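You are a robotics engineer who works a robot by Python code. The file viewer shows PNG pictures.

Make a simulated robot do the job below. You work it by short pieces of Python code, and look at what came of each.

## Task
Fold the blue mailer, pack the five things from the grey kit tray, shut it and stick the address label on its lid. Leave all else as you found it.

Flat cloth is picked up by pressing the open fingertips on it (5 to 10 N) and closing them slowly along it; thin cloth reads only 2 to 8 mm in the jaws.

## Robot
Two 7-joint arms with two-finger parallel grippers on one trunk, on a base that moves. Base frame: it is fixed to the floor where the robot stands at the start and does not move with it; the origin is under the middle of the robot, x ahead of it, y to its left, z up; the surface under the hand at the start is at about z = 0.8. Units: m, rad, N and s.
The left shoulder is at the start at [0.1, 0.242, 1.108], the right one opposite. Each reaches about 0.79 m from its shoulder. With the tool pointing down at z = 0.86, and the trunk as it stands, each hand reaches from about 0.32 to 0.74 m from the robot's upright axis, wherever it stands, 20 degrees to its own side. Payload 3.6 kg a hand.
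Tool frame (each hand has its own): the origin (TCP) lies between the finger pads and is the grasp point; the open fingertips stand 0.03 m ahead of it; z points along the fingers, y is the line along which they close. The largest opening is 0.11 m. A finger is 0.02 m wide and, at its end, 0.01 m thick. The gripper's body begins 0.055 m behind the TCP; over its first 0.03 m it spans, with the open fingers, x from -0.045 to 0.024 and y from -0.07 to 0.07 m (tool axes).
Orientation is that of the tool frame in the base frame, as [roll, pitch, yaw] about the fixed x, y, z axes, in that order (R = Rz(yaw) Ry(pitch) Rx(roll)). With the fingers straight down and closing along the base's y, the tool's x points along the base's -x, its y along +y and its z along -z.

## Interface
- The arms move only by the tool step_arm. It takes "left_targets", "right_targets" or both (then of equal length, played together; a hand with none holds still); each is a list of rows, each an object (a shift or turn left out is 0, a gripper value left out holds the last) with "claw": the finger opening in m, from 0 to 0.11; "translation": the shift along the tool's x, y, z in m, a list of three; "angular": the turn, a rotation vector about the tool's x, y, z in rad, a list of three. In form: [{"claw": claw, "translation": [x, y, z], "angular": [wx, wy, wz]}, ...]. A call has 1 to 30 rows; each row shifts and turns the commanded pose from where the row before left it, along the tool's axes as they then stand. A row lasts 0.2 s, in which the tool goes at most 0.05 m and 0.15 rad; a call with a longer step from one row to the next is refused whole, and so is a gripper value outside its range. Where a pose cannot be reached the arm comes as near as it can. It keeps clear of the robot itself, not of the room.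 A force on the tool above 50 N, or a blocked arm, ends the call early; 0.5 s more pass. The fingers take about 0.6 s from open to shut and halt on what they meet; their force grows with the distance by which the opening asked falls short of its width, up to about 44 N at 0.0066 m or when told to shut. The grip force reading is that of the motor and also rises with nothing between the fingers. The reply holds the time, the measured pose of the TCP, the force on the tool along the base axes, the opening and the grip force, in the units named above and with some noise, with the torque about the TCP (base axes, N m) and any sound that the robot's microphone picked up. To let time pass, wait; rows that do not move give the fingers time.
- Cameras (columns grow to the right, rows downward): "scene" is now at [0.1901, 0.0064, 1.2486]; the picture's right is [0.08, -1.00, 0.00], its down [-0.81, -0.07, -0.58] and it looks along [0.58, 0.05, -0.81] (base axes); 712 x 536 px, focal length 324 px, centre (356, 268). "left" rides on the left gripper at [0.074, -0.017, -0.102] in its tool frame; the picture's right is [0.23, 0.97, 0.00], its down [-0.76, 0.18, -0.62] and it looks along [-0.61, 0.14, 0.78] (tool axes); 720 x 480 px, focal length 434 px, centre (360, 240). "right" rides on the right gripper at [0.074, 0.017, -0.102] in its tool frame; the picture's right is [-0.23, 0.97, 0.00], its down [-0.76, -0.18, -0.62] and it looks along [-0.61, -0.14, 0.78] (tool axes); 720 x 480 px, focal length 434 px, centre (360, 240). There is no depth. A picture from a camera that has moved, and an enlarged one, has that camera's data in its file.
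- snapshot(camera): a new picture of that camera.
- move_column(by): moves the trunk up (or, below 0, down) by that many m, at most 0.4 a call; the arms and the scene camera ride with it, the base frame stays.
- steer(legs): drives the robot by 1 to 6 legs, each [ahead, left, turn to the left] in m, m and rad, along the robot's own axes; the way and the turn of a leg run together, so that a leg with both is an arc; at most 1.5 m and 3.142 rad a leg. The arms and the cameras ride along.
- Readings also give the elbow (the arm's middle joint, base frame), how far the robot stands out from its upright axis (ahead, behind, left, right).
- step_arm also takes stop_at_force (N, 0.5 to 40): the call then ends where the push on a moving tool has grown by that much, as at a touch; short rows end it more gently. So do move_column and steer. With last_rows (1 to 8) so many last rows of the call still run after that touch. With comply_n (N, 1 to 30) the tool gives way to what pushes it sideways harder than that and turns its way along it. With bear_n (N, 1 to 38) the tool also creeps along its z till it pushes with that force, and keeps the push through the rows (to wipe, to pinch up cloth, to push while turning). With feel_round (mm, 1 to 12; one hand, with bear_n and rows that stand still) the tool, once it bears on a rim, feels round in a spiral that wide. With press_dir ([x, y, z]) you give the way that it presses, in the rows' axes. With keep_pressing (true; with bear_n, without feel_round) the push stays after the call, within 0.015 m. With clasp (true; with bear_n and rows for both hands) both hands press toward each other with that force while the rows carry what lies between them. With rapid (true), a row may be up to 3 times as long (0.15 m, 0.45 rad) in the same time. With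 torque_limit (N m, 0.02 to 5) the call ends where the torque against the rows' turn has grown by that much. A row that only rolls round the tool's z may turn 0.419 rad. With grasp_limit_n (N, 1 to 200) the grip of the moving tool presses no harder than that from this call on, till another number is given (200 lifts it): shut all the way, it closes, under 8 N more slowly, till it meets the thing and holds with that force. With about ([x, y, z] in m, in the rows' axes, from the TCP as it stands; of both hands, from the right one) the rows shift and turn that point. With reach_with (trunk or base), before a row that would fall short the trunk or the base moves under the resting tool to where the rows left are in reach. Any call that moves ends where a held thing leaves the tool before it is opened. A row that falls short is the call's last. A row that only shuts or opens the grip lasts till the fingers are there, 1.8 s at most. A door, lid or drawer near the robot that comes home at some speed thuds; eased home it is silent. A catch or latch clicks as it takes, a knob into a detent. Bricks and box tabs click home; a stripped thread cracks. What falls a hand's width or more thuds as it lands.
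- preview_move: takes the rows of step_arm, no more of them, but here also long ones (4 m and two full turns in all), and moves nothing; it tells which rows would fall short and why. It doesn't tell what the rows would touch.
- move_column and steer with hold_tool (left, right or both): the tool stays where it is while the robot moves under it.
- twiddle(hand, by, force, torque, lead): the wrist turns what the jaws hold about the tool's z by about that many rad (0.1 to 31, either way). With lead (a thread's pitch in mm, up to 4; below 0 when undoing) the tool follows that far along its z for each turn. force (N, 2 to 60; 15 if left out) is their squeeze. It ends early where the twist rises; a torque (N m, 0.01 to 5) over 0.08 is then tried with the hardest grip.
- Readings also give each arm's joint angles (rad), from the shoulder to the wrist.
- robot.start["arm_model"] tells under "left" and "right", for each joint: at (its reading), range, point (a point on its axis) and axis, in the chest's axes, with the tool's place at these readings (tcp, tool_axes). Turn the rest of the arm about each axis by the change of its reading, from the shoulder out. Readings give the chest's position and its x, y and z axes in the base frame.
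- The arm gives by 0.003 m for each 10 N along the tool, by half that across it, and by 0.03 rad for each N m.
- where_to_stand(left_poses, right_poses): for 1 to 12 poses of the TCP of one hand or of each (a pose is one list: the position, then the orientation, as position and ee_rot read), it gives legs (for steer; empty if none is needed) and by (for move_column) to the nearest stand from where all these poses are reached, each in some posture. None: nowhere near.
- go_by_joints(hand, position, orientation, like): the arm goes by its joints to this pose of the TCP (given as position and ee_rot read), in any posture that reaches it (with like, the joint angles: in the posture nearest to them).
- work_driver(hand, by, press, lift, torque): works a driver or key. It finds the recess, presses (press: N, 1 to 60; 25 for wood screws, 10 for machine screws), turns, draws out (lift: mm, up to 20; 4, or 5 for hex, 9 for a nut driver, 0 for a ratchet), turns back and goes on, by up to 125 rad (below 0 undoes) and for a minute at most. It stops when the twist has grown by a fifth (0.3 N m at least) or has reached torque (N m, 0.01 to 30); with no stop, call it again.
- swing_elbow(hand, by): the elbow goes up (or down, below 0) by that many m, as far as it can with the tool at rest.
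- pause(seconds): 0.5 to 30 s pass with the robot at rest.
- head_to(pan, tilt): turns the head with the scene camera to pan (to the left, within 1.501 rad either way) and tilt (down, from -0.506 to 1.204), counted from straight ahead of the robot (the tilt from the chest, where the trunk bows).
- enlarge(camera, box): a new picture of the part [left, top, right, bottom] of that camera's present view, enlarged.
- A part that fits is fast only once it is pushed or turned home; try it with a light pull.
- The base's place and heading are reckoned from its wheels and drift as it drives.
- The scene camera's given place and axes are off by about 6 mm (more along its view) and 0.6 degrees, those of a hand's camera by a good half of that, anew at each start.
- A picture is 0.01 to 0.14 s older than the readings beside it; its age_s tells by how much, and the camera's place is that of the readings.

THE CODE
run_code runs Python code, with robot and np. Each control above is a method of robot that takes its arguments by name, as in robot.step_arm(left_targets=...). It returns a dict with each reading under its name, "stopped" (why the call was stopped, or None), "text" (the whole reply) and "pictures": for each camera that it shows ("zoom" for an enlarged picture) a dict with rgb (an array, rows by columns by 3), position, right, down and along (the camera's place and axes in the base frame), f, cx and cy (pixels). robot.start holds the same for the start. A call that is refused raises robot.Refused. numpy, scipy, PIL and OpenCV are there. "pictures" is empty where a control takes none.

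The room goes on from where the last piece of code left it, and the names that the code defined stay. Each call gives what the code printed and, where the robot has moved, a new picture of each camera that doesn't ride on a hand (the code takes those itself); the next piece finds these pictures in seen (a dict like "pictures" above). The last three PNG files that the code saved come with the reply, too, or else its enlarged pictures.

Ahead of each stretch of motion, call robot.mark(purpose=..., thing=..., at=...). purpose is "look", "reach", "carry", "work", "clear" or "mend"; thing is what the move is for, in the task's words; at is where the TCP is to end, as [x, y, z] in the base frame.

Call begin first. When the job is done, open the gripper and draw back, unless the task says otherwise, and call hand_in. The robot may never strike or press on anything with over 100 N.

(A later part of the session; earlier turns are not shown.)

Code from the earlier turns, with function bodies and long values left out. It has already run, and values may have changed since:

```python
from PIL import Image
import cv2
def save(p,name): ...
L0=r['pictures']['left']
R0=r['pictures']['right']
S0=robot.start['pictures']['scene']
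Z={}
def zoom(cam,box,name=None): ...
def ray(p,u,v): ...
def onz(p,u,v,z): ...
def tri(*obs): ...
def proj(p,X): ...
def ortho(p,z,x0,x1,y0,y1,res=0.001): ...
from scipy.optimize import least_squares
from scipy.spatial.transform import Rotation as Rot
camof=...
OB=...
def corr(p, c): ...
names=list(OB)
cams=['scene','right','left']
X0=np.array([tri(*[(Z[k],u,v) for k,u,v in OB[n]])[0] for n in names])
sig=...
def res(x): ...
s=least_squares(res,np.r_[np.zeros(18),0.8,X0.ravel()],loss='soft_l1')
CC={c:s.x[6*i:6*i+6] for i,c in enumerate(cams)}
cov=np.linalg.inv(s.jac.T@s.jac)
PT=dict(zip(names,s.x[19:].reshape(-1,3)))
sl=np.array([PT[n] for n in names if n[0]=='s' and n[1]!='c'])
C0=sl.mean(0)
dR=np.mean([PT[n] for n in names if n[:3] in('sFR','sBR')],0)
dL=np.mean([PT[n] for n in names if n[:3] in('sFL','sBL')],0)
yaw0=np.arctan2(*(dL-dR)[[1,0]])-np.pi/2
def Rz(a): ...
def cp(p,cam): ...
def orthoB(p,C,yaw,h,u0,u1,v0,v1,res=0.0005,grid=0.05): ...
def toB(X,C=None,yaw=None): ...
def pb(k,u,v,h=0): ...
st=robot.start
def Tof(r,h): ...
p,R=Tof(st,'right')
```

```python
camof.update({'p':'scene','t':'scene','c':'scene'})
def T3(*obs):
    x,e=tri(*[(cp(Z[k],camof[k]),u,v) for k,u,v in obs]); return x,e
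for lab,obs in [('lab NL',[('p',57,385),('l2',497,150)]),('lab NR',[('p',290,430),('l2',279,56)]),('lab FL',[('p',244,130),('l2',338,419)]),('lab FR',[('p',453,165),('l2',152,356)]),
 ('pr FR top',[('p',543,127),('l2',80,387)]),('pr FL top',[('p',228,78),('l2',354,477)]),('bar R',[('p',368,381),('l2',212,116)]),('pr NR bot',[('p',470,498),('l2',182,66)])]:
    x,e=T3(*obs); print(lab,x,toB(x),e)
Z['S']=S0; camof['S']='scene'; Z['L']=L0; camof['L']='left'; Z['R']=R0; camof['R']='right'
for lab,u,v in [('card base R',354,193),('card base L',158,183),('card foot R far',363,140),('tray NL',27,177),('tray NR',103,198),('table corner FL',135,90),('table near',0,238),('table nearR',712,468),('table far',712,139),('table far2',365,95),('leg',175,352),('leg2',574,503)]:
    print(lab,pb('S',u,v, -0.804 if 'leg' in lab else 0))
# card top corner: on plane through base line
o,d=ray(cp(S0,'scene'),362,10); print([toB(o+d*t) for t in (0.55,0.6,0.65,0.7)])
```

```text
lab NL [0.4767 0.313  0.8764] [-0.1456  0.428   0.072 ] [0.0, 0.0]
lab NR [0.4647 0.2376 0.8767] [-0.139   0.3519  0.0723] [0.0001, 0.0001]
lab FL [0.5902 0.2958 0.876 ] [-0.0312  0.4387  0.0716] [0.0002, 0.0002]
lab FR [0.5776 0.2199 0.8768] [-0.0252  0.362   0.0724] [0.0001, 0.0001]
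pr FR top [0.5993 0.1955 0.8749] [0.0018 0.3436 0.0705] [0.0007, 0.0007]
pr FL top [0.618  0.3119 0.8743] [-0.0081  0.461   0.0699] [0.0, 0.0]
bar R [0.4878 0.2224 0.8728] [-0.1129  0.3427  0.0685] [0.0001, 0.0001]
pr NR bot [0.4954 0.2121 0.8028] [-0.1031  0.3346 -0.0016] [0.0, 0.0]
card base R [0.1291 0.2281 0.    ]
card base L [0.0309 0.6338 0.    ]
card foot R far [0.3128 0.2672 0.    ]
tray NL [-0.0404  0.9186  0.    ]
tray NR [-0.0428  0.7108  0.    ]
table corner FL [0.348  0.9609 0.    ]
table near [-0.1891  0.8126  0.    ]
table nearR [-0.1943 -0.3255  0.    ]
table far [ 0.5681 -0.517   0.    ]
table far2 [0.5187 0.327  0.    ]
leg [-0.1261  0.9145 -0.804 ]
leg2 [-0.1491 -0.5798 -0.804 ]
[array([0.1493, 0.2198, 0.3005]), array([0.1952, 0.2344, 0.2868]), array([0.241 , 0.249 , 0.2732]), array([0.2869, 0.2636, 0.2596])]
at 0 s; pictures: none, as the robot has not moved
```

```python
lib='''
import numpy as np, cv2
from PIL import Image
from scipy.spatial.transform import Rotation as Rot
rad=np.radians; deg=np.degrees
def nrm(a): a=np.asarray(a,float); return a/np.linalg.norm(a)
def RV(a): return Rot.from_rotvec(np.asarray(a,float)).as_matrix()
def rv(R): return Rot.from_matrix(R).as_rotvec()
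R_DN=np.array([[-1.,0,0],[0,1,0],[0,0,-1]])
def ori(yaw=0,lu=0,lv=0):
    # box frame; yaw about up, then the top of the hand leans toward +u by lu and toward +v by lv (deg)
    return RV([-rad(lv),0,0])@RV([0,rad(lu),0])@RV([0,0,rad(yaw)])@R_DN
def ori_zy(z,y):
    z=nrm(z); y=np.asarray(y,float); y=nrm(y-z*(y@z)); return np.stack([np.cross(y,z),y,z],1)
'''
open('lib.py','w').write(lib); exec(lib)
AM=robot.start['arm_model']
def fk(h,q,full=False):
    m=AM[h]; R=np.eye(3); t=np.zeros(3); pts=[];axs=[]
    for i in range(7):
        a=np.array(m['axis'][i]); a/=np.linalg.norm(a); p=np.array(m['point'][i])
        pts.append(R@p+t); axs.append(R@a)
        Ri=RV(a*(q[i]-m['at'][i])); t=t+R@(p-Ri@p); R=R@Ri
    P=R@np.array(m['tcp'])+t; A=np.array(m['tool_axes']).T; U,_,Vt=np.linalg.svd(A); RR=R@U@Vt
    return (P,RR,np.array(pts),np.array(axs)) if full else (P,RR)
def chest(r): return np.array(r['chest position']),np.array(r['chest axes']).T
def ik(h,P,R,q0,ch,it=100):
    c,A=ch; P=A.T@(P-c); R=A.T@R; q=np.array(q0,float); lo,hi=np.array(AM[h]['range']).T
    for _ in range(it):
        p,Rr,pts,ax=fk(h,q,True); e=np.r_[P-p,0.3*rv(R@Rr.T)]
        if np.linalg.norm(e)<2e-4: break
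        J=np.vstack([np.cross(ax,p-pts).T,0.3*ax.T])
        dq=J.T@np.linalg.solve(J@J.T+1e-4*np.eye(6),e); dq*=min(1,0.2/np.abs(dq).max())
        q=np.clip(q+dq,lo,hi)
    return q,np.linalg.norm(e),pts@A.T+c
for h in('left','right'):
    c,A=chest(st); p,R=fk(h,st[h+'_joint angles']); print(c+A@p,st[h+'_position'])
# planned stand: box centre 0.49 ahead, box frame = robot frame
chB=(np.array(st['chest position'])-[0.49,0,C0[2]],chest(st)[1])
def track(h,poses,q0,ch):
    q=np.array(q0); c,A=ch; p0,R0_=fk(h,q); p0=c+A@p0; R0_=A@R0_
    for P,R in poses:
        w=rv(R@R0_.T)
        for s in np.linspace(0,1,9)[1:]: q,e,pts=ik(h,p0+s*(np.array(P)-p0),RV(w*s)@R0_,q,ch)
        p0,R0_=np.array(P),R; print(h,P,'err %.4f'%e,q.round(2),'elbow',pts[3].round(2))
    return q
for yw in (0,-45,-90,45,90):
    print(yw); track('right',[((-0.11,-0.06,0.03),ori(yw)),((0.11,-0.15,0.03),ori(yw))],st['right_joint angles'],chB)
track('left',[((0.0,0.06,0.03),ori(0)),((0,0.24,0.03),ori(0))],st['left_joint angles'],chB)
track('right',[((0.0,-0.06,0.03),ori(0)),((0,-0.24,0.03),ori(0))],st['right_joint angles'],chB)
r=robot.preview_move(right_targets=[{'translation':[0,0,0.25],'angular':[0,0,1.57]}]); print(r['text'])
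r=robot.preview_move(right_targets=[{'translation':[0,0,0.25],'angular':[0,0,-1.57]}]); print(r['text'],r.keys())
```

```text
[0.4602 0.2184 1.0747] [0.4616, 0.2189, 1.0717]
[ 0.3984 -0.103   1.1152] [0.3991, -0.1026, 1.1128]
0
right (-0.11, -0.06, 0.03) err 0.0000 [ 1.83  0.39 -1.9   2.12 -2.16  1.53 -1.85] elbow [-0.09 -0.34  0.3 ]
right (0.11, -0.15, 0.03) err 0.0000 [ 1.83  0.4  -1.93  1.29 -1.87  1.49 -2.72] elbow [-0.09 -0.34  0.31]
-45
right (-0.11, -0.06, 0.03) err 0.0000 [ 1.78  0.41 -1.85  2.12 -2.21  1.6  -1.1 ] elbow [-0.09 -0.34  0.29]
right (0.11, -0.15, 0.03) err 0.0000 [ 1.8   0.41 -1.87  1.29 -1.93  1.53 -1.95] elbow [-0.09 -0.34  0.3 ]
-90
right (-0.11, -0.06, 0.03) err 0.0000 [ 1.71  0.42 -1.79  2.12 -2.27  1.68 -0.36] elbow [-0.1  -0.34  0.27]
right (0.11, -0.15, 0.03) err 0.0000 [ 1.76  0.42 -1.8   1.29 -2.    1.59 -1.18] elbow [-0.09 -0.34  0.29]
45
right (-0.11, -0.06, 0.03) err 0.0000 [ 1.87  0.38 -1.94  2.12 -2.12  1.47 -2.6 ] elbow [-0.09 -0.33  0.32]
right (0.11, -0.15, 0.03) err 0.1412 [ 1.98  0.33 -2.2   1.29 -1.57  1.29 -3.  ] elbow [-0.09 -0.32  0.34]
90
right (-0.11, -0.06, 0.03) err 0.0531 [ 2.34  0.05 -2.42  2.12 -1.57  0.74 -3.  ] elbow [-0.11 -0.24  0.45]
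right (0.11, -0.15, 0.03) err 0.3759 [ 1.98  0.33 -2.2   1.29 -1.57  1.29 -3.  ] elbow [-0.09 -0.32  0.34]
left (0.0, 0.06, 0.03) err 0.0000 [ 1.64  0.38 -1.65  1.71  1.95 -1.75  1.88] elbow [-0.09  0.33  0.26]
left (0, 0.24, 0.03) err 0.0000 [ 1.6   0.89 -1.59  1.89  1.93 -1.74  1.54] elbow [-0.18  0.47  0.26]
right (0.0, -0.06, 0.03) err 0.0000 [ 1.82  0.35 -1.87  1.71 -2.03  1.52 -2.23] elbow [-0.09 -0.32  0.3 ]
right (0, -0.24, 0.03) err 0.0000 [ 1.9   0.85 -1.98  1.89 -2.03  1.46 -2.53] elbow [-0.16 -0.46  0.32]
every row is in reach
right hand would fall short: row 1 (row 1: joint 7 at its end (1 is at the shoulder); short by 0.096 m and 0.611 rad; another posture of the arm reaches the last pose; with reach_with the robot looks for a place from which the rows are in reach) dict_keys(['stopped', 'text', 'right hand would fall short', 'pictures'])
at 0 s; pictures: scene
```

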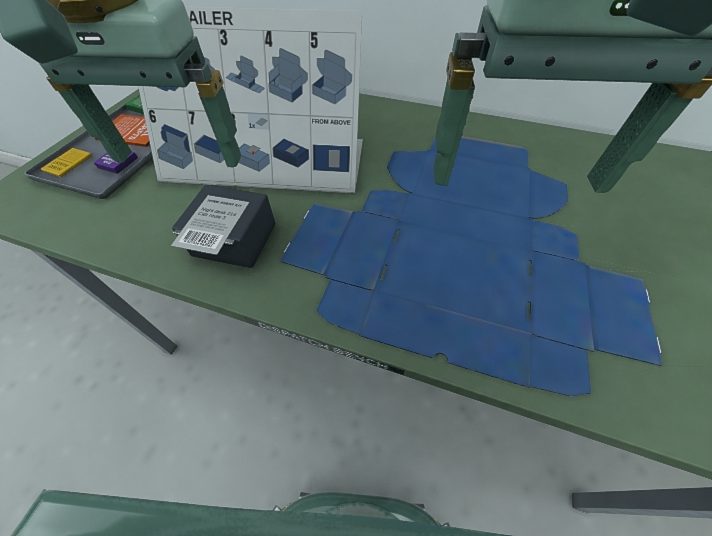

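```python
LAST=[robot.start]
def upd(r):
    LAST[0]=r; return r
def show(r,hs=('left','right')):
    print('t',r['time_s'],'stopped:',r['stopped'])
    for h in hs:
        p,R=Tof(r,h)
        print(' ',h,'B',toB(p,BX['C'],BX['yaw']),'F',np.array(r[h+'_wrist_force'])@Rz(BX['yaw']),'gap',r[h+'_finger_gap'],'gf',r[h+'_grasp_force'],'q',np.round(r[h+'_joint angles'],2))
    for k in r:
        if k not in robot.start and k not in('pictures','text'): print('  ',k,':',r[k])
BX={'C':C0.copy(),'yaw':yaw0}
def leg_to(x,y,th):
    x0,y0,t0=LAST[0]['robot x, y, heading']; d=Rz(-t0)[:2,:2]@np.array([x-x0,y-y0]); a=th-t0
    if abs(a)>1e-4:
        V=np.array([[np.sin(a),-(1-np.cos(a))],[1-np.cos(a),np.sin(a)]])/a; d=np.linalg.solve(V,d)
    return [float(d[0]),float(d[1]),float(a)]
tg=C0+Rz(yaw0)@[-0.49,0,0]
lg=leg_to(tg[0],tg[1],yaw0); print(tg,lg)
pr=Rz(lg[2])@np.array(st['right_position'])+[tg[0],tg[1],0]
robot.mark(purpose='reach',thing='blue mailer',at=[float(v) for v in pr])
r=upd(robot.steer(legs=[lg])); print(r['text']); show(r)
for c in('left','right'):
    Z[c+'1']=robot.snapshot(camera=c)['pictures'][c]; camof[c+'1']=c; save(Z[c+'1'],c+'.png')
```

```text
[ 0.0392 -0.0194  0.8044] [0.043835899651954245, -0.015213105441031086, -0.23945575156011745]
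time_s: 1.6
left_position: [0.5418, 0.0787, 1.0734]
left_ee_rot: [3.141, -0.001, 2.899]
left_wrist_force: [-0.4, 0.2, 0.6]
left_torque: [0.04, 0.01, 0.0]
left_finger_gap: 0.11
left_grasp_force: 0.1
left_joint angles: [2.231, 0.848, -1.606, 1.915, 2.702, -2.171, 1.854]
left_elbow: [0.4533, 0.3467, 1.2026]
right_position: [0.4033, -0.2169, 1.113]
right_ee_rot: [-3.14, -0.002, 2.895]
right_wrist_force: [-0.2, 0.3, 0.7]
right_torque: [0.01, -0.02, -0.03]
right_finger_gap: 0.1097
right_grasp_force: 0.0
right_joint angles: [2.393, 0.557, -1.592, 1.962, -1.662, 2.023, -2.395]
right_elbow: [0.2678, -0.4728, 1.2649]
trunk travel left (down, up): [-0.225, 0.538]
robot x, y, heading: [0.0389, -0.0212, -0.242]
stands out: [0.517, 0.318, 0.521, 0.441]
chest position: [0.1192, -0.0401, 1.1112]
chest axes: [[0.9454, -0.2369, -0.2239], [0.2432, 0.97, 0.0003], [0.2171, -0.0547, 0.9746]]
head pan, tilt: [0.084, 0.948]
t 1.6 stopped: None
  left B [-0.0259  0.2163  0.269 ] F [-0.4364  0.0977  0.6   ] gap 0.11 gf 0.1 q [ 2.23  0.85 -1.61  1.92  2.7  -2.17  1.85]
  right B [-0.089  -0.104   0.3086] F [-0.2664  0.2429  0.7   ] gap 0.1097 gf 0.0 q [ 2.39  0.56 -1.59  1.96 -1.66  2.02 -2.4 ]
at 2 s; pictures: scene, left.png, right.png
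```

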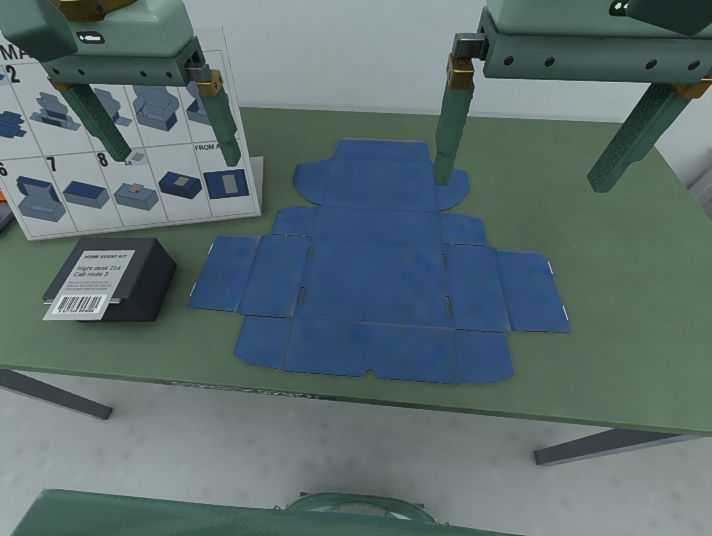

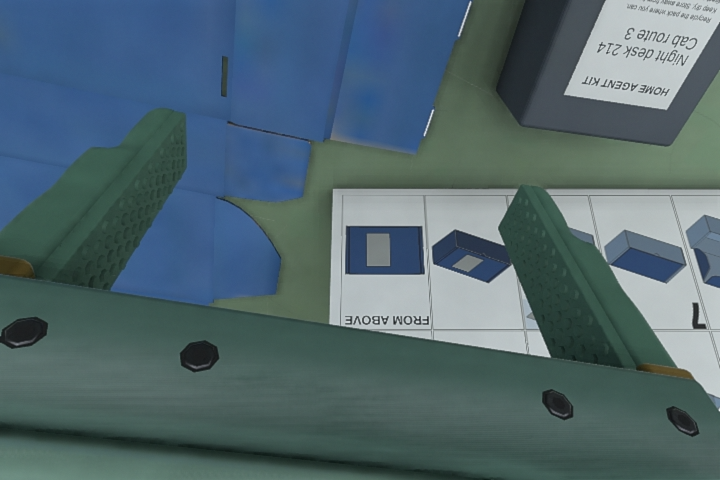

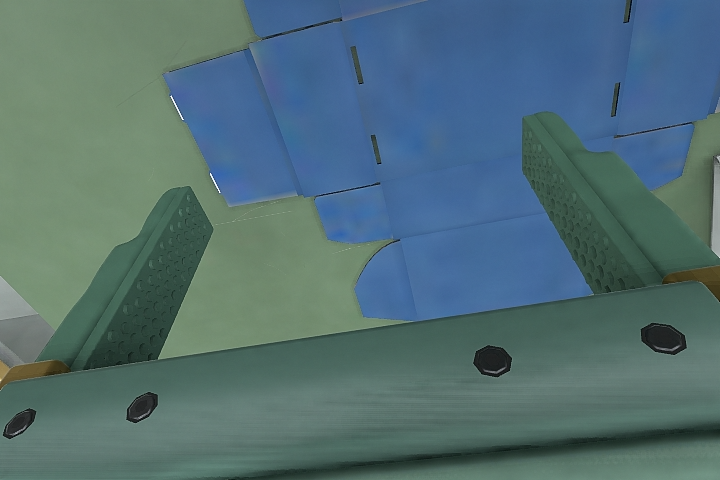

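```python
lib2='''
A_=0.082; B_=0.1235; W_=0.1205; H_=0.082
def panels(a):
    """a: dict of fold angles (deg). returns name -> Nx3 outline in box frame"""
    g=lambda k: rad(a.get(k,0)); out={}
    def T(R=np.eye(3),t=(0,0,0)): M=np.eye(4); M[:3,:3]=R; M[:3,3]=t; return M
    def ap(M,pts): P=np.array([[x,y,0,1] for x,y in pts]); return (P@M.T)[:,:3]
    out['base']=ap(T(),[(A_,B_),(A_,-B_),(-A_,-B_),(-A_,B_)])
    for s in(1,-1):
        for t in(1,-1): out['slot%d%d'%(s,t)]=ap(T(),[(t*.0263,s*.1149),(t*.0263,s*.1194),(t*.0603,s*.1194),(t*.0603,s*.1149)])
    for nm,s in(('F',-1),('B',1)):
        M=T(RV([0,-s*g(nm),0]),(s*A_,0,0)); out[nm]=ap(M,[(0,W_),(s*H_,W_),(s*H_,-W_),(0,-W_)])
        for sn,t in(('L',1),('R',-1)):
            E=M@T(RV([t*g(nm+sn),0,0]),(0,t*W_,0))
            out[nm+sn]=ap(E,[(s*.004,0),(s*.004,t*.077),(s*.065,t*.077),(s*.0765,t*.053),(s*.080,0)])
        if nm=='B':
            Lm=M@T(RV([0,-g('lid'),0]),(H_,0,0)); out['lid']=ap(Lm,[(0,.113),(.159,.113),(.159,-.113),(0,-.113)])
            Tm=Lm@T(RV([0,-g('tuck'),0]),(.159,0,0)); out['tuck']=ap(Tm,[(0,.108),(.066,.107),(.077,.096),(.077,-.096),(.066,-.107),(0,-.108)])
            for sn,t in(('L',1),('R',-1)):
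                Wm=Lm@T(RV([t*g('w'+sn),0,0]),(0,t*.113,0))
                out['w'+sn]=ap(Wm,[(.003,0),(.006,t*.017),(.018,t*.037),(.043,t*.057),(.07,t*.073),(.126,t*.073),(.154,0)])
    for sn,t in(('L',1),('R',-1)):
        O=T(RV([t*g('o'+sn),0,0]),(0,t*B_,0)); out['o'+sn]=ap(O,[(.083,0),(.083,t*.0837),(-.083,t*.0837),(-.083,0)])
        r=g('i'+sn); S=O@T(RV([t*r/2,0,0]),(0,t*.0837,0)); I=S@T(RV([t*r/2,0,0]),(0,t*.0063,0))
        out['i'+sn]=ap(I,[(.079,0),(.076,t*.0803),(-.076,t*.0803),(-.079,0)])
    return out
def toW(X): return np.asarray(X,float)@Rz(BX['yaw']).T+BX['C']
def B(X): return toB(X,BX['C'],BX['yaw'])
def overlay(p,cam,a,name,extra=(),gain=1.3,only=None):
    q=cp(p,cam); im=np.ascontiguousarray(np.clip(np.asarray(p['rgb'])*gain,0,255).astype(np.uint8))
    for k,P in panels(a).items():
        if only and k not in only: continue
        Wp=toW(P)
        if ((Wp-q['position'])@q['along']).min()<0.02: continue
        cv2.polylines(im,[np.round(proj(q,Wp)*16).astype(np.int32)],True,(255,255,0),1,cv2.LINE_AA,4)
    for X in extra: cv2.drawMarker(im,tuple(int(v) for v in np.round(proj(q,toW(X)))),(255,0,0),0,9,1)
    Image.fromarray(im).save(name)
'''
exec(lib2); open('lib2.py','w').write(lib2)
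Z['n1']=zoom('scene',[180,120,580,420]); camof['n1']='scene'
overlay(Z['n1'],'scene',{},'a.png')
overlay(Z['right1'],'right',{},'b.png')
Z['c2']=zoom('scene',[0,50,270,250],'c.png')
```

```text
at 2 s; pictures: a.png, b.png, c.png
```

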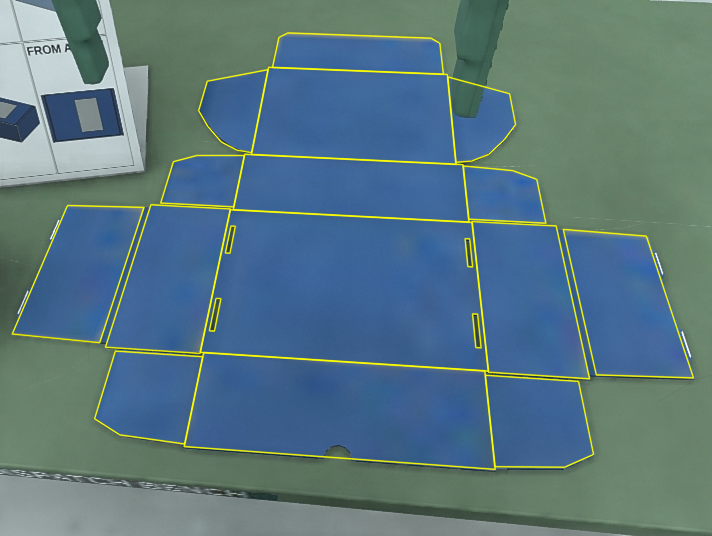

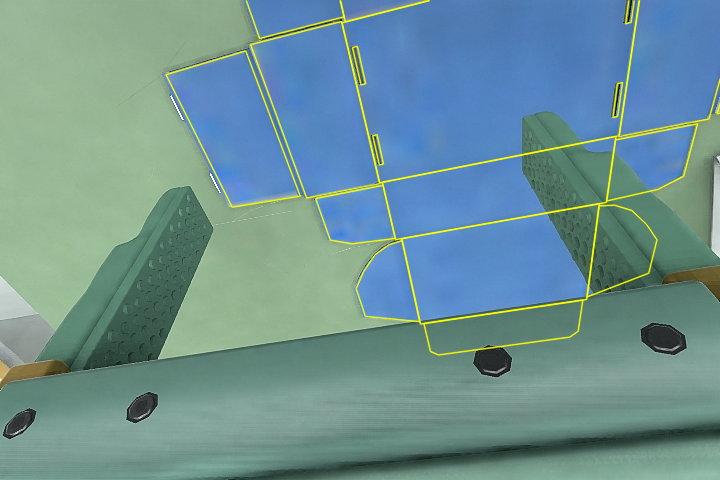

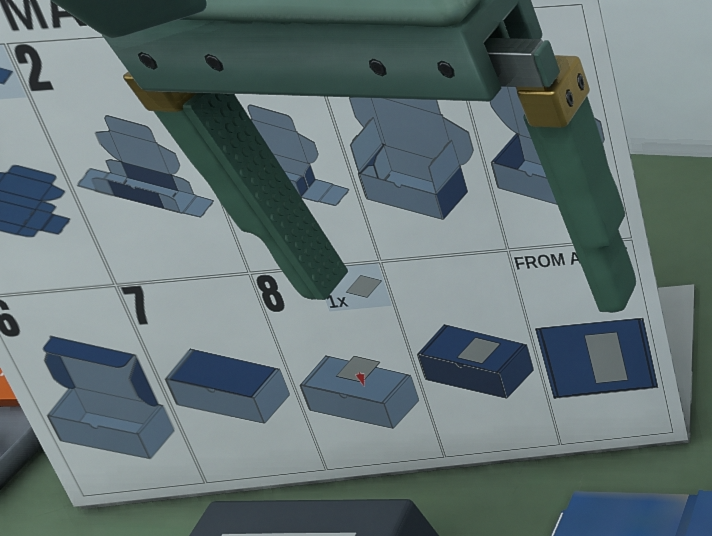

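```python
lib3='''
CMD={}; CLAW={'left':0.11,'right':0.11}
def meas(h,r=None):
    p,R=Tof(r or LAST[0],h); return B(p),Rz(BX['yaw']).T@R
def cur(h):
    if h in CMD: p,R=CMD[h]; return B(p),Rz(BX['yaw']).T@R
    return meas(h)
def tcp(pt,R,c): return np.asarray(pt,float)-R@np.asarray(c,float)
def seg(a,b,n,ease=True):
    """poses (P,R,claw) from a (excluded) to b in n rows"""
    w=rv(b[1]@a[1].T); out=[]
    for i in range(1,n+1):
        s=i/n
        if ease: s=0.5*s+0.5*s*s*(3-2*s)
        out.append((a[0]+s*(np.asarray(b[0])-a[0]),RV(w*s)@a[1],a[2]+s*(b[2]-a[2])))
    return out
def here(h): p,R=cur(h); return (p,R,CLAW[h])
def need(a,b,v=0.04,w=0.125): return max(np.linalg.norm(np.asarray(b[0])-a[0])/v,np.linalg.norm(rv(b[1]@a[1].T))/w)
def flow(h,wps,v=0.04,w=0.125,n=None,blend=0.02,start=None):
    """smooth path through waypoints (P,R,claw), corners rounded by about blend"""
    W=[start or here(h)]+[(np.asarray(p,float),R,c) for p,R,c in wps]
    D=[W[0]];T=[0]
    for a,b in zip(W,W[1:]):
        t=max(need(a,b,v,w),0.05); k=max(2,int(np.ceil(t*20)))
        D+=seg(a,b,k,False); T+=list(T[-1]+t*np.arange(1,k+1)/k)
    T=np.array(T); P=np.array([d[0] for d in D]); hw=blend/v
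    if n is None: n=max(1,int(np.ceil(T[-1]*1.12)))
    out=[]
    for i in range(1,n+1):
        s=i/n; s=0.75*s+0.25*s*s*(3-2*s); t=s*T[-1]; j=min(max(np.searchsorted(T,t),1),len(T)-1); f=(t-T[j-1])/(T[j]-T[j-1])
        k=min(hw,t,T[-1]-t); ts=np.linspace(t-k,t+k,9)
        p=np.array([np.interp(ts,T,P[:,m]).mean() for m in range(3)])
        out.append((p,RV(f*rv(D[j][1]@D[j-1][1].T))@D[j-1][1],D[j-1][2]+f*(D[j][2]-D[j-1][2])))
    out[-1]=W[-1]; return out
def mkrows(h,poses,start=None):
    p,R=start or cur(h); c=CLAW[h]; rows=[]
    for P,Q,cl in poses:
        row={'translation':[float(x) for x in R.T@(np.asarray(P)-p)],'angular':[float(x) for x in rv(R.T@Q)]}
        if cl is not None and abs(cl-c)>1e-5: row['claw']=float(np.clip(cl,0,0.11)); c=cl
        rows.append(row); p,R=np.asarray(P),Q
    return rows
def pad(L,R):
    if L and R:
        n=max(len(L),len(R)); L=L+[L[-1]]*(n-len(L)); R=R+[R[-1]]*(n-len(R))
    return L,R
def prev(L=None,R=None):
    L,R=pad(L,R); kw={}
    def thin(x): 
        k=int(np.ceil(len(x)/30)); return x[k-1::k] if k==1 else (x[k-1::k][:29]+[x[-1]])
    if L: kw['left_targets']=mkrows('left',thin(L))
    if R: kw['right_targets']=mkrows('right',thin(R))
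    t=robot.preview_move(**kw)['text']; print('preview:',len(L or R),'rows:',t); return t.strip()=='every row is in reach'
def go(L=None,R=None,quiet=False,**kw):
    L,R=pad(L,R); n=len(L or R); k=int(np.ceil(n/30)); sz=int(np.ceil(n/k))
    for i in range(0,n,sz):
        a={}
        for h,x in(('left',L),('right',R)):
            if x: a[h+'_targets']=mkrows(h,x[i:i+sz])
        r=upd(robot.step_arm(**a,**kw))
        short=any('short' in k_ for k_ in r)
        for h,x in(('left',L),('right',R)):
            if x:
                e=x[i:i+sz][-1]
                if e[2] is not None: CLAW[h]=e[2]
                if r['stopped'] or short or 'bear_n' in kw or 'comply_n' in kw: CMD.pop(h,None)
                else: CMD[h]=(toW(e[0]),Rz(BX['yaw'])@e[1])
        if r['stopped'] or short: break
    if not quiet:
        show(r,[h for h,x in(('left',L),('right',R)) if x])
        for h,x in(('left',L),('right',R)):
            if x:
                p,Q=meas(h); print('  ',h,'err mm',((p-x[-1][0])*1000).round(1),'deg',deg(rv(Q@x[-1][1].T)).round(1))
    return r
def mark(purpose,thing,P): robot.mark(purpose=purpose,thing=thing,at=[float(x) for x in toW(P)])
def snap(c,name=None,key=None):
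    p=robot.snapshot(camera=c)['pictures'][c]
    if key: Z[key]=p; camof[key]=c
    if name: save(p,name)
    return p
def zm(c,box,key,name=None):
    Z[key]=zoom(c,box,name); camof[key]=c; return Z[key]
'''
exec(lib3); open('lib3.py','w').write(lib3)
RL=ori(0); RR=ori(-90,lu=-2)
cN=np.array([0,-0.055,0.03])
Lp=flow('left',[((-0.02,0.07,0.05),RL,0.08)],n=14)
Rp=flow('right',[(tcp((-0.170,-0.105,0.02),RR,cN),RR,0.11)],n=14)
prev(Lp,Rp)
# check the later poses too
def fwall(th,r): return np.array([-0.082-r*np.cos(rad(th)),-0.105,r*np.sin(rad(th))])
arc=[(tcp(fwall(t,0.082 if t<70 else 0.065),RR,cN),RR,0.11) for t in range(0,131,10)]
prev([Lp[6],(np.array([-0.02,0.07,0.03]),RL,0.08)],[Rp[6],Rp[-1]]+arc)
```

```text
preview: 14 rows: every row is in reach
preview: 16 rows: every row is in reach
at 2 s; pictures: scene
```

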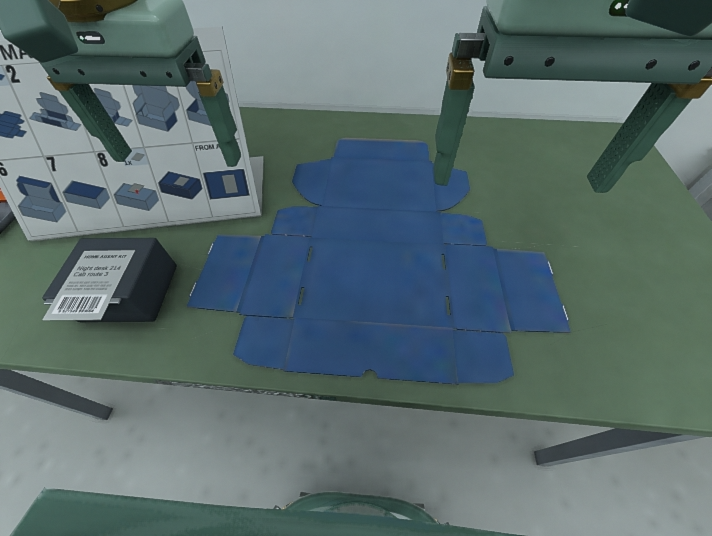

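```python
mark('reach','blue mailer: front wall edge and base',Rp[-1][0])
r=go(Lp,Rp)
snap('left',key='left2');snap('right',key='right2')
overlay(Z['left2'],'left',{},'a.png');overlay(Z['right2'],'right',{},'b.png')
print(r['chest position'],r['trunk travel left (down, up)'],B(r['left_elbow']),B(r['right_elbow']))
```

```text
t 5.7 stopped: None
  left B [-0.0228  0.0715  0.05  ] F [ 0.1212 -0.0729 -0.5   ] gap 0.0796 gf 0.0 q [ 1.7   0.44 -1.66  1.84  2.   -1.77  1.96]
  right B [-0.116  -0.1034  0.0504] F [-1.3346 -0.4345 -0.4   ] gap 0.1097 gf 0.1 q [ 1.76  0.58 -1.77  2.27 -2.3   1.71 -0.38]
   left joints allow a turn about the tool's z of : [5.411, -1.571]
   right joints allow a turn about the tool's z of : [3.84, -2.967]
   left err mm [-2.8  1.5  0. ] deg [0.1 0.3 0. ]
   right err mm [ 0.1  1.6 -1.5] deg [ 0.1 -0.1  0.3]
[0.118, -0.0384, 1.1134] [-0.225, 0.538] [-0.0958  0.3511  0.2725] [-0.1139 -0.3876  0.2896]
at 6 s; pictures: scene, a.png, b.png
```

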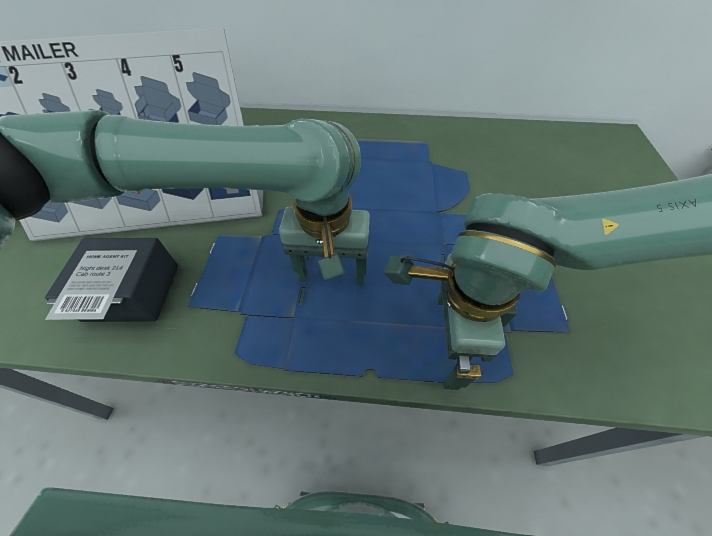

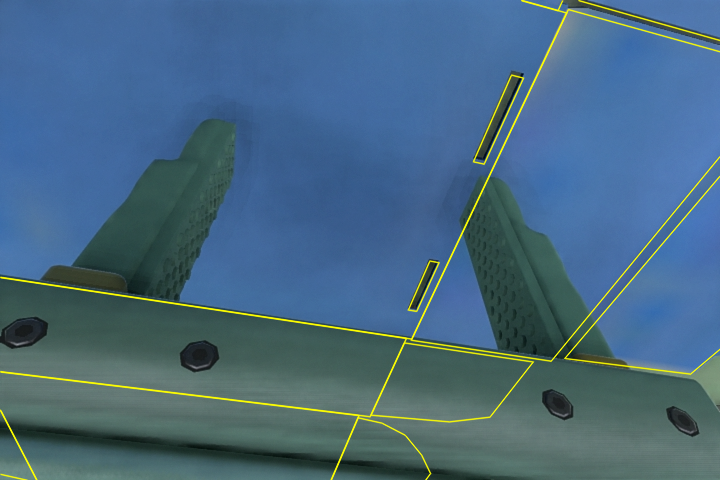

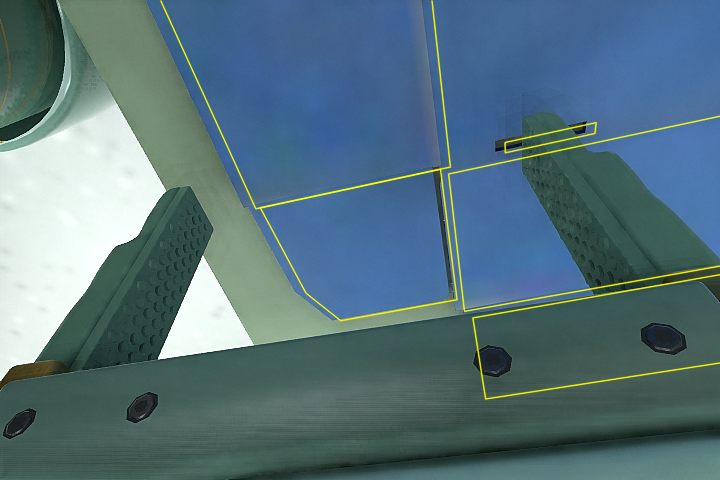

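```python
r=robot.snapshot(camera='right'); print(r.keys()); print(r['text'])
ps=[robot.snapshot(camera='right')['pictures']['right'] for i in range(4)]
print(np.array([p['position'] for p in ps])); print(np.array([p['along'] for p in ps]))
p,R=Tof(LAST[0],'right'); print(p+R@[0.074,0.017,-0.102])
zm('right',[130,130,430,330],'r4','a.png'); zm('right',[400,80,640,240],'r5','b.png'); zm('left',[380,0,680,200],'l4','c.png')
```

```text
dict_keys(['stopped', 'text', 'taken', 'pictures'])
taken
[[ 0.407  -0.1399  0.9576]
 [ 0.407  -0.1399  0.9576]
 [ 0.407  -0.1399  0.9576]
 [ 0.407  -0.1399  0.9576]]
[[-0.2533 -0.5612 -0.7879]
 [-0.2533 -0.5612 -0.7879]
 [-0.2533 -0.5612 -0.7879]
 [-0.2533 -0.5612 -0.7879]]
[ 0.4077 -0.1412  0.9574]
at 6 s; pictures: a.png, b.png, c.png
```

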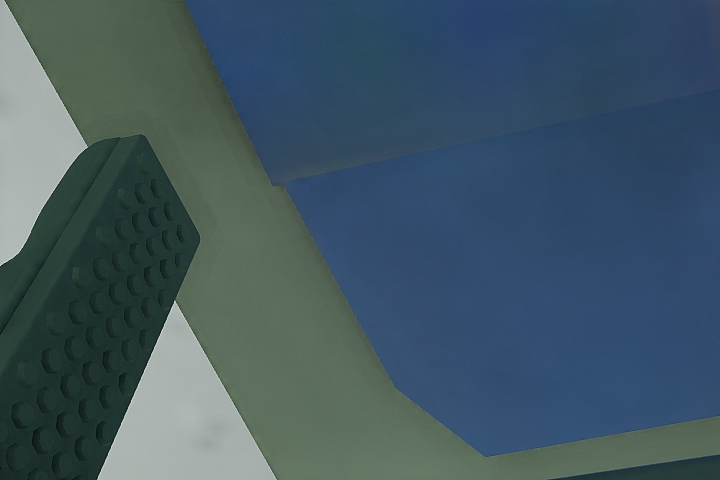

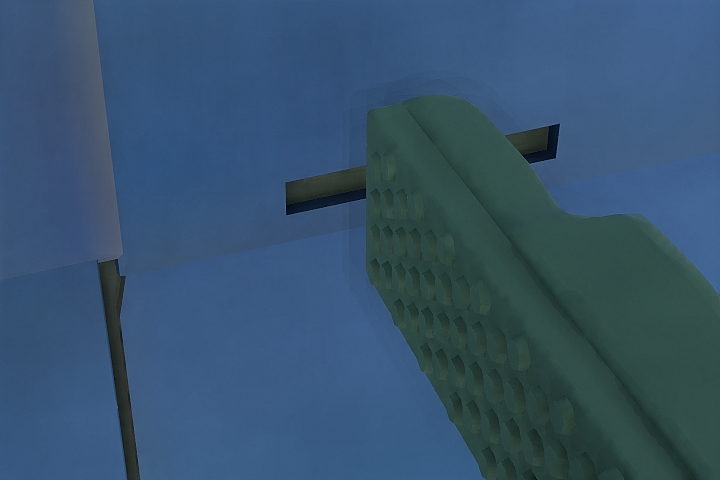

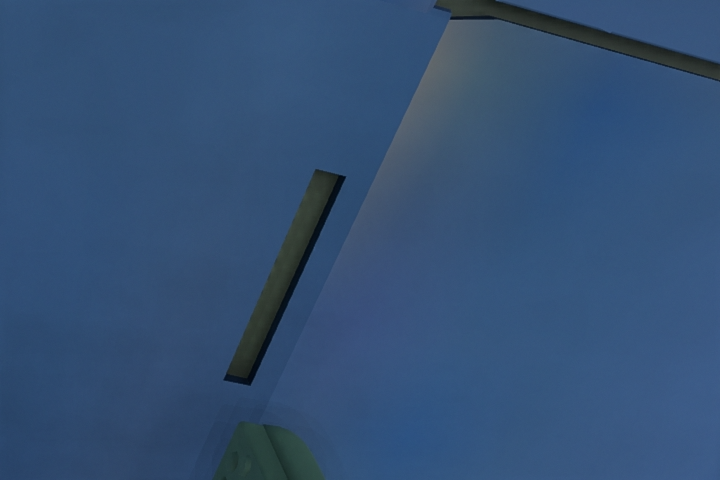

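```python
zm('left',[150,90,330,210],'l5','a.png'); zm('left',[380,150,620,310],'l6','b.png'); zm('scene',[180,220,380,370],'n2','c.png')
```

```text
at 6 s; pictures: a.png, b.png, c.png
```

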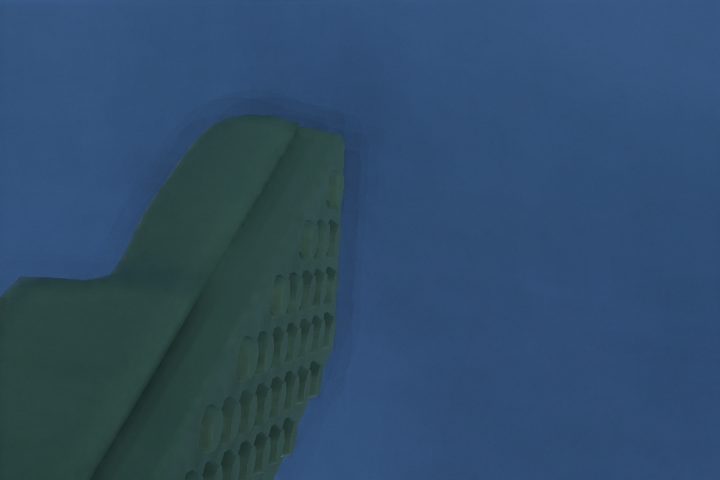

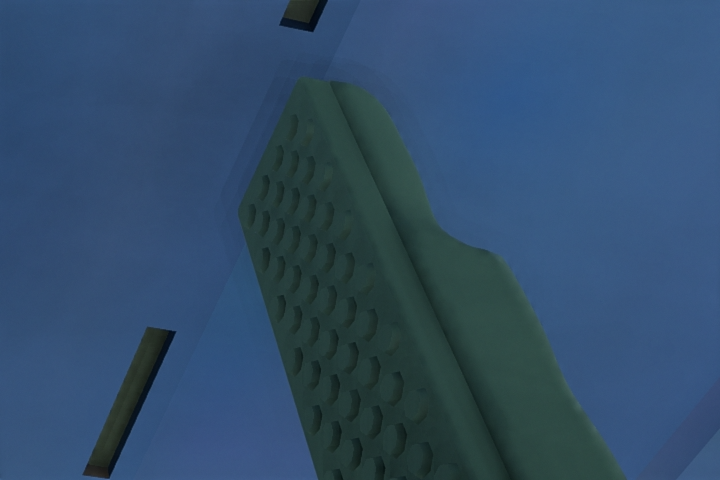

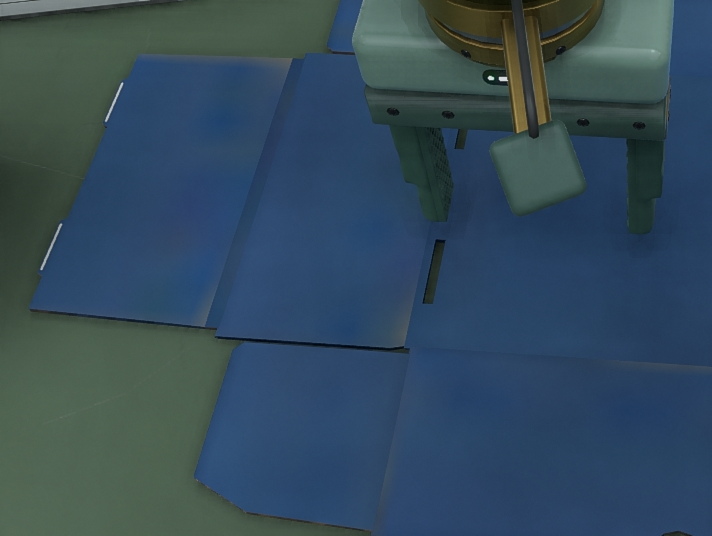

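```python
def camR(p):
    R=np.stack([p['right'],p['down'],p['along']],1); U,_,Vt=np.linalg.svd(R); return U@Vt
for h,p,r in(('left',L0,st),('right',R0,st),('left',Z['left2'],LAST[0]),('right',Z['right2'],LAST[0])):
    P,R=Tof(r,h); print(h,R.T@(p['position']-P),(R.T@camR(p)).T.ravel())
b=np.arcsin(0.2275); e=np.arccos(0.7820)
def mount(h):
    s=1 if h=='right' else -1
    right=np.array([-s*np.sin(b),np.cos(b),0]); along=np.array([-np.sin(e)*np.cos(b),-s*np.sin(e)*np.sin(b),np.cos(e)])
    return np.array([0.074,s*0.0173,-0.102]),np.stack([right,np.cross(along,right),along],1)
MOUNT={h:mount(h) for h in('left','right')}; print(MOUNT)
def tool_from_pic(h,p):
    m,A=MOUNT[h]; R=camR(p)@A.T; return np.array(p['position'])-R@m,R
for h in('left','right'):
    P,R=tool_from_pic(h,Z[h+'2']); print(h,B(P),cur(h)[0],deg(rv(R@CMD[h][1].T)))
OB2={k:list(v) for k,v in OB.items()}
new={'fwR':[('m2',155,491),('r4',273,186)],'eRa':[('m2',292,520),('r4',395,387)],'eRb':[('m2',358,512),('r4',486,457)],
'sFR_nl':[('r5',285,182)],'sFR_nr':[('r5',286,215)],'sFR_fl':[('r5',560,124)],'sFR_fr':[('r5',556,158)],
'sFL_nr':[('l4',316,169),('n2',433,304)],'sFL_nl':[('l4',346,176),('n2',423,303)],'sFL_fl':[('l4',250,386),('n2',436,240)],'sFL_fr':[('l4',223,380),('n2',446,240)],
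'sBL_nr':[('l6',147,327)],'sBL_nl':[('l6',176,331)],'sBL_fl':[('l6',108,479)],'sBL_fr':[('l6',82,475)],
'Li_no':[('n2',30,309)],'Lo_n':[('n2',216,335)],'Lt1':[('n2',42,268)],'Lt2':[('n2',61,225)],'Lt3':[('n2',106,121)],'Lt4':[('n2',122,84)],'eLb':[('n2',195,477),('m3',66,161)],'eLa':[('n2',245,511),('m3',108,204)]}
for k,v in new.items(): OB2.setdefault(k,[]).extend(v)
late={'r4','r5','l4','l5','l6','n2'}
FING=[('r4','right',(0.01,-0.05485,0.03),(144,132)),('r4','right',(-0.01,-0.05485,0.03),(202,242)),('r5','right',(0.01,0.05485,0.03),(367,108)),('r5','right',(-0.01,0.05485,0.03),(367,282)),
      ('l5','left',(0.01,-0.04,0.03),(346,134)),('l5','left',(-0.01,-0.04,0.03),(333,350)),('l6','left',(0.01,0.04,0.03),(300,77)),('l6','left',(-0.01,0.04,0.03),(237,210))]
names2=list(OB2); used=sorted({k for v in OB2.values() for k,_,_ in v}|{f[0] for f in FING})
X0=np.array([PT[n] if n in PT else tri(*[(cp(Z[k],camof[k]),u,v) for k,u,v in OB2[n]])[0] for n in names2])
def res2(x,zfix=None):
    C={c:x[6*i:6*i+6] for i,c in enumerate(cams)}; zb=x[18]; dr=x[19:22]; fo=x[22:25]; X=x[25:].reshape(-1,3); r=[]
    P={k:corr(Z[k],C[camof[k]]) for k in used}; Rd=Rz(dr[2])
    for n,Xi in zip(names2,X):
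        Xl=Rd@(Xi-C0)+C0+[dr[0],dr[1],0]
        for k,u,v in OB2[n]: r+=list((proj(P[k],Xl if k in late else Xi)-[u,v])/(1.5 if k in('r4','r5','l4','l6') else 1.0))
        if n[0]=='s' and n[1]!='c': r.append((Xi[2]-zb)/0.0002)
        elif n[:3]=='scr': r.append((Xi[2]-zb+0.002)/0.001)
        else: r.append((Xi[2]-zb)/0.004)
    for k,h,q,uv in FING:
        p,R=tool_from_pic(h,Z[k]); q=np.array(q)+[np.sign(q[0])*fo[0],np.sign(q[1])*fo[1],fo[2]]
        r+=list((proj(P[k],p+R@q)-uv)/3.0)
    for c in cams: r+=list(C[c]/sig[c])
    r+=list(dr/[0.002,0.002,0.004]); r+=list(fo/0.0007)
    if zfix: r.append((zb-zfix)/0.0004)
    return np.array(r)
s2=least_squares(res2,np.r_[s.x[:19],np.zeros(6),X0.ravel()],loss='soft_l1',x_scale=0.001)
def adopt(s2):
    global CC,PT2
    CC={c:s2.x[6*i:6*i+6] for i,c in enumerate(cams)}; dr=s2.x[19:22]
    print(CC,'zb',s2.x[18],'drift',dr,'fo',s2.x[22:25],s2.cost,'sd',np.sqrt(np.linalg.inv(s2.jac.T@s2.jac)[18,18]))
    PT2=dict(zip(names2,(s2.x[25:].reshape(-1,3)-C0)@Rz(dr[2]).T+C0+[dr[0],dr[1],0]))
    C=np.mean([PT2[n] for n in names2 if n[0]=='s' and n[1]!='c'],0)
    dR=np.mean([PT2[n] for n in names2 if n[:3] in('sFR','sBR')],0); dL=np.mean([PT2[n] for n in names2 if n[:3] in('sFL','sBL')],0)
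    BX['C']=C; BX['yaw']=np.arctan2(*(dL-dR)[[1,0]])-np.pi/2; print(BX,deg(BX['yaw']))
adopt(s2)
for n in names2: print(n,B(PT2[n]))
```

```text
left [ 0.0737 -0.0174 -0.1031] [ 0.2267  0.974   0.0008 -0.7616  0.1778 -0.6232 -0.6071  0.1407  0.7821]
right [ 0.0751  0.0171 -0.1011] [-0.228   0.9737  0.0003 -0.7607 -0.178  -0.6242 -0.6077 -0.1426  0.7813]
left [ 0.0731 -0.0177 -0.1021] [ 0.2271  0.9739  0.0007 -0.7607  0.1778 -0.6242 -0.608   0.1412  0.7812]
right [ 0.0751  0.016  -0.1022] [-0.2293  0.9733 -0.0008 -0.7617 -0.18   -0.6225 -0.606  -0.1421  0.7827]
{'left': (array([ 0.074 , -0.0173, -0.102 ]), array([[ 0.2275, -0.7615, -0.6069],
       [ 0.9738,  0.1779,  0.1418],
       [ 0.    , -0.6233,  0.782 ]])), 'right': (array([ 0.074 ,  0.0173, -0.102 ]), array([[-0.2275, -0.7615, -0.6069],
       [ 0.9738, -0.1779, -0.1418],
       [ 0.    , -0.6233,  0.782 ]]))}
left [-0.0217  0.0711  0.0502] [-0.02  0.07  0.05] [0.1318 0.2433 0.0238]
right [-0.1173 -0.1022  0.0505] [-0.1161 -0.105   0.0519] [ 0.068  -0.1781  0.1613]
{'scene': array([-0.0009,  0.0039, -0.005 ,  0.0019, -0.0056,  0.0105]), 'right': array([ 0.0014, -0.0023,  0.0033, -0.0029,  0.0047, -0.0006]), 'left': array([ 0.0011, -0.0007,  0.0036,  0.0032,  0.0003,  0.003 ])} zb 0.8025516210689091 drift [-0.0002 -0.0013 -0.0042] fo [-0.0001  0.0006 -0.0002] 26.99648985072658 sd 0.001075913844486849
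{'C': array([ 0.5134, -0.1353,  0.8026]), 'yaw': np.float64(-0.2503547620681936)} -14.344271247509408
sFR_nr [-0.0599 -0.1189  0.    ]
sFR_nl [-0.06   -0.1143 -0.    ]
sFR_fl [-0.0261 -0.1143 -0.    ]
sFR_fr [-0.0261 -0.1188  0.    ]
sBR_nr [ 0.0263 -0.1186 -0.    ]
sBR_nl [ 0.0262 -0.1144 -0.    ]
sBR_fl [ 0.0597 -0.1139 -0.    ]
sBR_fr [ 0.0601 -0.1184  0.    ]
Ro_n [-0.0822 -0.2065 -0.0003]
Ri_no [-0.0754 -0.2915  0.001 ]
Ri_fo [ 0.0751 -0.2914  0.0011]
Ri_ni [-0.0774 -0.2132 -0.0019]
Rt1 [-0.0554 -0.2942  0.0006]
Rt2 [-0.0306 -0.2941  0.0004]
Rt3 [ 0.031  -0.294   0.0003]
Rt4 [ 0.0553 -0.2942 -0.0005]
scr1 [ 0.097  -0.2969 -0.002 ]
scr2 [ 0.0952 -0.3592 -0.002 ]
sFL_fl [-0.0263  0.1186  0.    ]
sFL_fr [-0.026   0.1141 -0.    ]
sFL_nr [-0.06   0.114  0.   ]
sFL_nl [-0.0601  0.1185  0.    ]
sBL_fl [0.0598 0.1189 0.    ]
sBL_fr [0.06   0.1144 0.    ]
sBL_nr [ 0.0265  0.1143 -0.    ]
sBL_nl [0.0261 0.1188 0.    ]
Lo_n [-0.083   0.2061 -0.0002]
Li_no [-0.0759  0.2931 -0.0004]
Li_ni [-0.0787  0.2121  0.0004]
Li_fo [ 0.0765  0.2943 -0.0024]
Lt1 [-0.0559  0.295   0.0008]
Lt2 [-0.0316  0.2954  0.0002]
Lt3 [0.0302 0.2956 0.0006]
Lt4 [0.0547 0.2958 0.0002]
wR1 [ 0.2315 -0.184  -0.0001]
wR2 [ 0.2885 -0.1835  0.0013]
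wL1 [ 0.2331  0.1856 -0.0002]
lidR [ 0.1659 -0.1117 -0.0003]
lidL [0.1657 0.1128 0.0001]
bkR [ 0.0851 -0.1204 -0.0019]
bkL [ 0.0835  0.1207 -0.0007]
fwR [-0.163  -0.1199  0.0005]
eRa [-0.1576 -0.1714  0.0003]
eRb [-0.1455 -0.1968 -0.0004]
eLb [-0.1466  0.1953  0.0015]
eLa [-0.1574  0.1733 -0.0023]
at 6 s; pictures: none, as the robot has not moved
```

```python
SC=0.995
_pan=panels
def panels(a): return {k:v*SC for k,v in _pan(a).items()}
POSE={}
def meas(h,r=None):
    t=LAST[0]['time_s']
    if h not in POSE or POSE[h][0]!=t:
        p=robot.snapshot(camera=h)['pictures'][h]; POSE[h]=(t,tool_from_pic(h,p),p)
    p,R=POSE[h][1]; return B(p),Rz(BX['yaw']).T@R
def show(r,hs=('left','right')):
    print('t',r['time_s'],'stopped:',r['stopped'])
    for h in hs:
        print(' ',h,'B',meas(h)[0],'F',(np.array(r[h+'_wrist_force'])@Rz(BX['yaw'])).round(1),'gap',r[h+'_finger_gap'],'gf',r[h+'_grasp_force'],'q',np.round(r[h+'_joint angles'],2))
    for k in r:
        if k not in robot.start and k not in('pictures','text') and 'joints allow' not in k: print('  ',k,':',r[k])
CMD.clear()
Lp=seg(here('left'),(np.array([-0.02,0.068,0.0325]),RL,0.08),3)
Rp=seg(here('right'),(tcp((-0.168,-0.105,0.001),RR,cN),RR,0.11),3)
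mark('reach','blue mailer: base and front wall edge',Rp[-1][0])
go(Lp,Rp)
mark('work','blue mailer: hold the base down',(-0.02,0.068,0.03))
r=go(L=[here('left')]*5,bear_n=22,keep_pressing=True); print(r['text'])
```

```text
t 6.8 stopped: None
  left B [-0.0189  0.0656  0.0321] F [ 0.5 -0.3 -0.1] gap 0.0796 gf 0.1 q [ 1.66  0.43 -1.67  1.82  1.94 -1.74  1.94]
  right B [-0.1149 -0.1064  0.0348] F [ 1.2 -0.6  0.7] gap 0.1097 gf 0.0 q [ 1.72  0.58 -1.8   2.25 -2.34  1.68 -0.37]
   left err mm [ 1.1 -2.4 -0.4] deg [ 0.1 -0.2 -0.1]
   right err mm [-0.8 -1.4  1.9] deg [0.2 0.  0.2]
t 7.9 stopped: None
  left B [-0.0202  0.0668  0.0304] F [-2.6  3.  22.8] gap 0.0795 gf 0.0 q [ 1.65  0.43 -1.68  1.82  1.93 -1.74  1.93]
   left_mean force : [-1.09, 2.87, 16.23]
   left_still pressing with : 22
   right_mean force : [-0.05, -0.05, 0.05]
   left err mm [-0.2 -1.2 -2.1] deg [ 0.  -0.3 -0.1]
time_s: 7.9
left_position: [0.5106, -0.0651, 0.8328]
left_ee_rot: [-3.14, 0.007, 2.889]
left_wrist_force: [-1.8, 3.6, 22.8]
left_mean force: [-1.09, 2.87, 16.23]
left_still pressing with: 22
left_torque: [0.13, 0.12, 0.05]
left_finger_gap: 0.0795
left_grasp_force: 0.0
left_joint angles: [1.646, 0.433, -1.676, 1.819, 1.929, -1.737, 1.93]
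left_elbow: [0.5032, 0.2221, 1.066]
right_position: [0.3745, -0.2102, 0.837]
right_ee_rot: [3.104, -0.001, 1.323]
right_wrist_force: [1.2, -0.5, -0.1]
right_mean force: [-0.05, -0.05, 0.05]
right_torque: [0.01, 0.0, -0.01]
right_finger_gap: 0.1097
right_grasp_force: 0.0
right_joint angles: [1.716, 0.576, -1.805, 2.253, -2.342, 1.681, -0.367]
right_elbow: [0.3115, -0.4864, 1.0825]
left joints allow a turn about the tool's z of: [5.236, -1.571]
trunk travel left (down, up): [-0.225, 0.538]
robot x, y, heading: [0.0388, -0.021, -0.241]
stands out: [0.521, 0.318, 0.405, 0.453]
chest position: [0.1172, -0.0396, 1.1144]
chest axes: [[0.9466, -0.2366, -0.2192], [0.2425, 0.9702, -0.0002], [0.2127, -0.053, 0.9757]]
head pan, tilt: [0.084, 0.948]
at 8 s; pictures: scene
```

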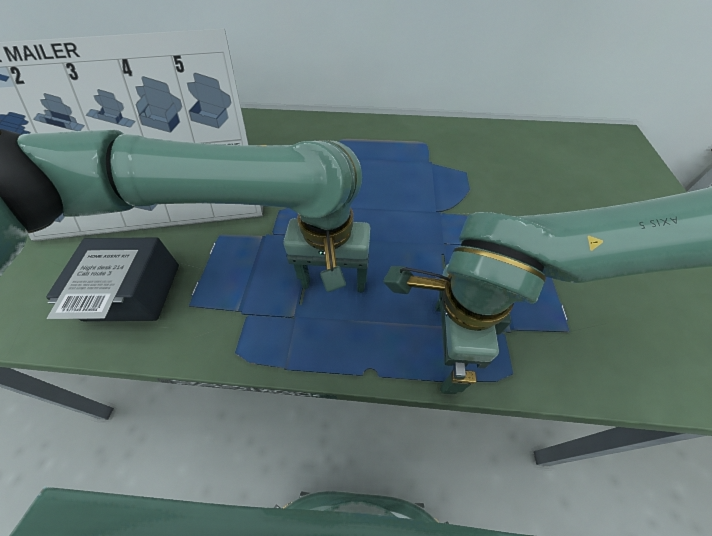

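```python
p,R=meas('right'); print(p,p+R@cN,deg(rv(R@RR.T)), B(LAST[0]['right_position']))
q=cp(POSE['right'][2],'right')
CMD.pop('right',None)
a=here('right')
Rp=[(a[0]+[0,0,-0.001*i],a[1],0.11) for i in range(1,9)]
mark('reach','blue mailer: front wall edge',a[0]-[0,0,0.005])
r=go(R=Rp,stop_at_force=2.5)
p,R=meas('right'); print(p+R@cN, meas('left')[0], r['left_wrist_force'])
zm('right',[130,130,370,290],'r6'); overlay(Z['r6'],'right',{},'a.png',extra=[p+R@(cN+[0.01,0,0]),p+R@(cN-[0.01,0,0])])
```

```text
[-0.1154 -0.1071  0.0355] [-0.1693 -0.1072  0.0035] [ 0.0708 -0.0705  0.1579] [-0.1161 -0.1069  0.0344]
t 9.8 stopped: stopped in row 7 (right hand): the force on the tool changed by as much as was asked; the commanded pose now lies on the row's line, as far along as the tool got
  right B [-0.1146 -0.1072  0.0306] F [-0.4 -0.7 -0.4] gap 0.1097 gf 0.1 q [ 1.71  0.58 -1.81  2.25 -2.35  1.67 -0.37]
   left_still pressing with : 22
   stopped in row 7 (right hand) : the force on the tool changed by as much as was asked; the commanded pose now lies on the row's line, as far along as the tool got
   right err mm [ 0.8 -0.1  3.1] deg [ 0.  -0.1 -0.1]
[-0.1684 -0.1072 -0.0014] [-0.0202  0.0668  0.0304] [-1.4, 4.5, 22.3]
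at 10 s; pictures: scene, a.png
```

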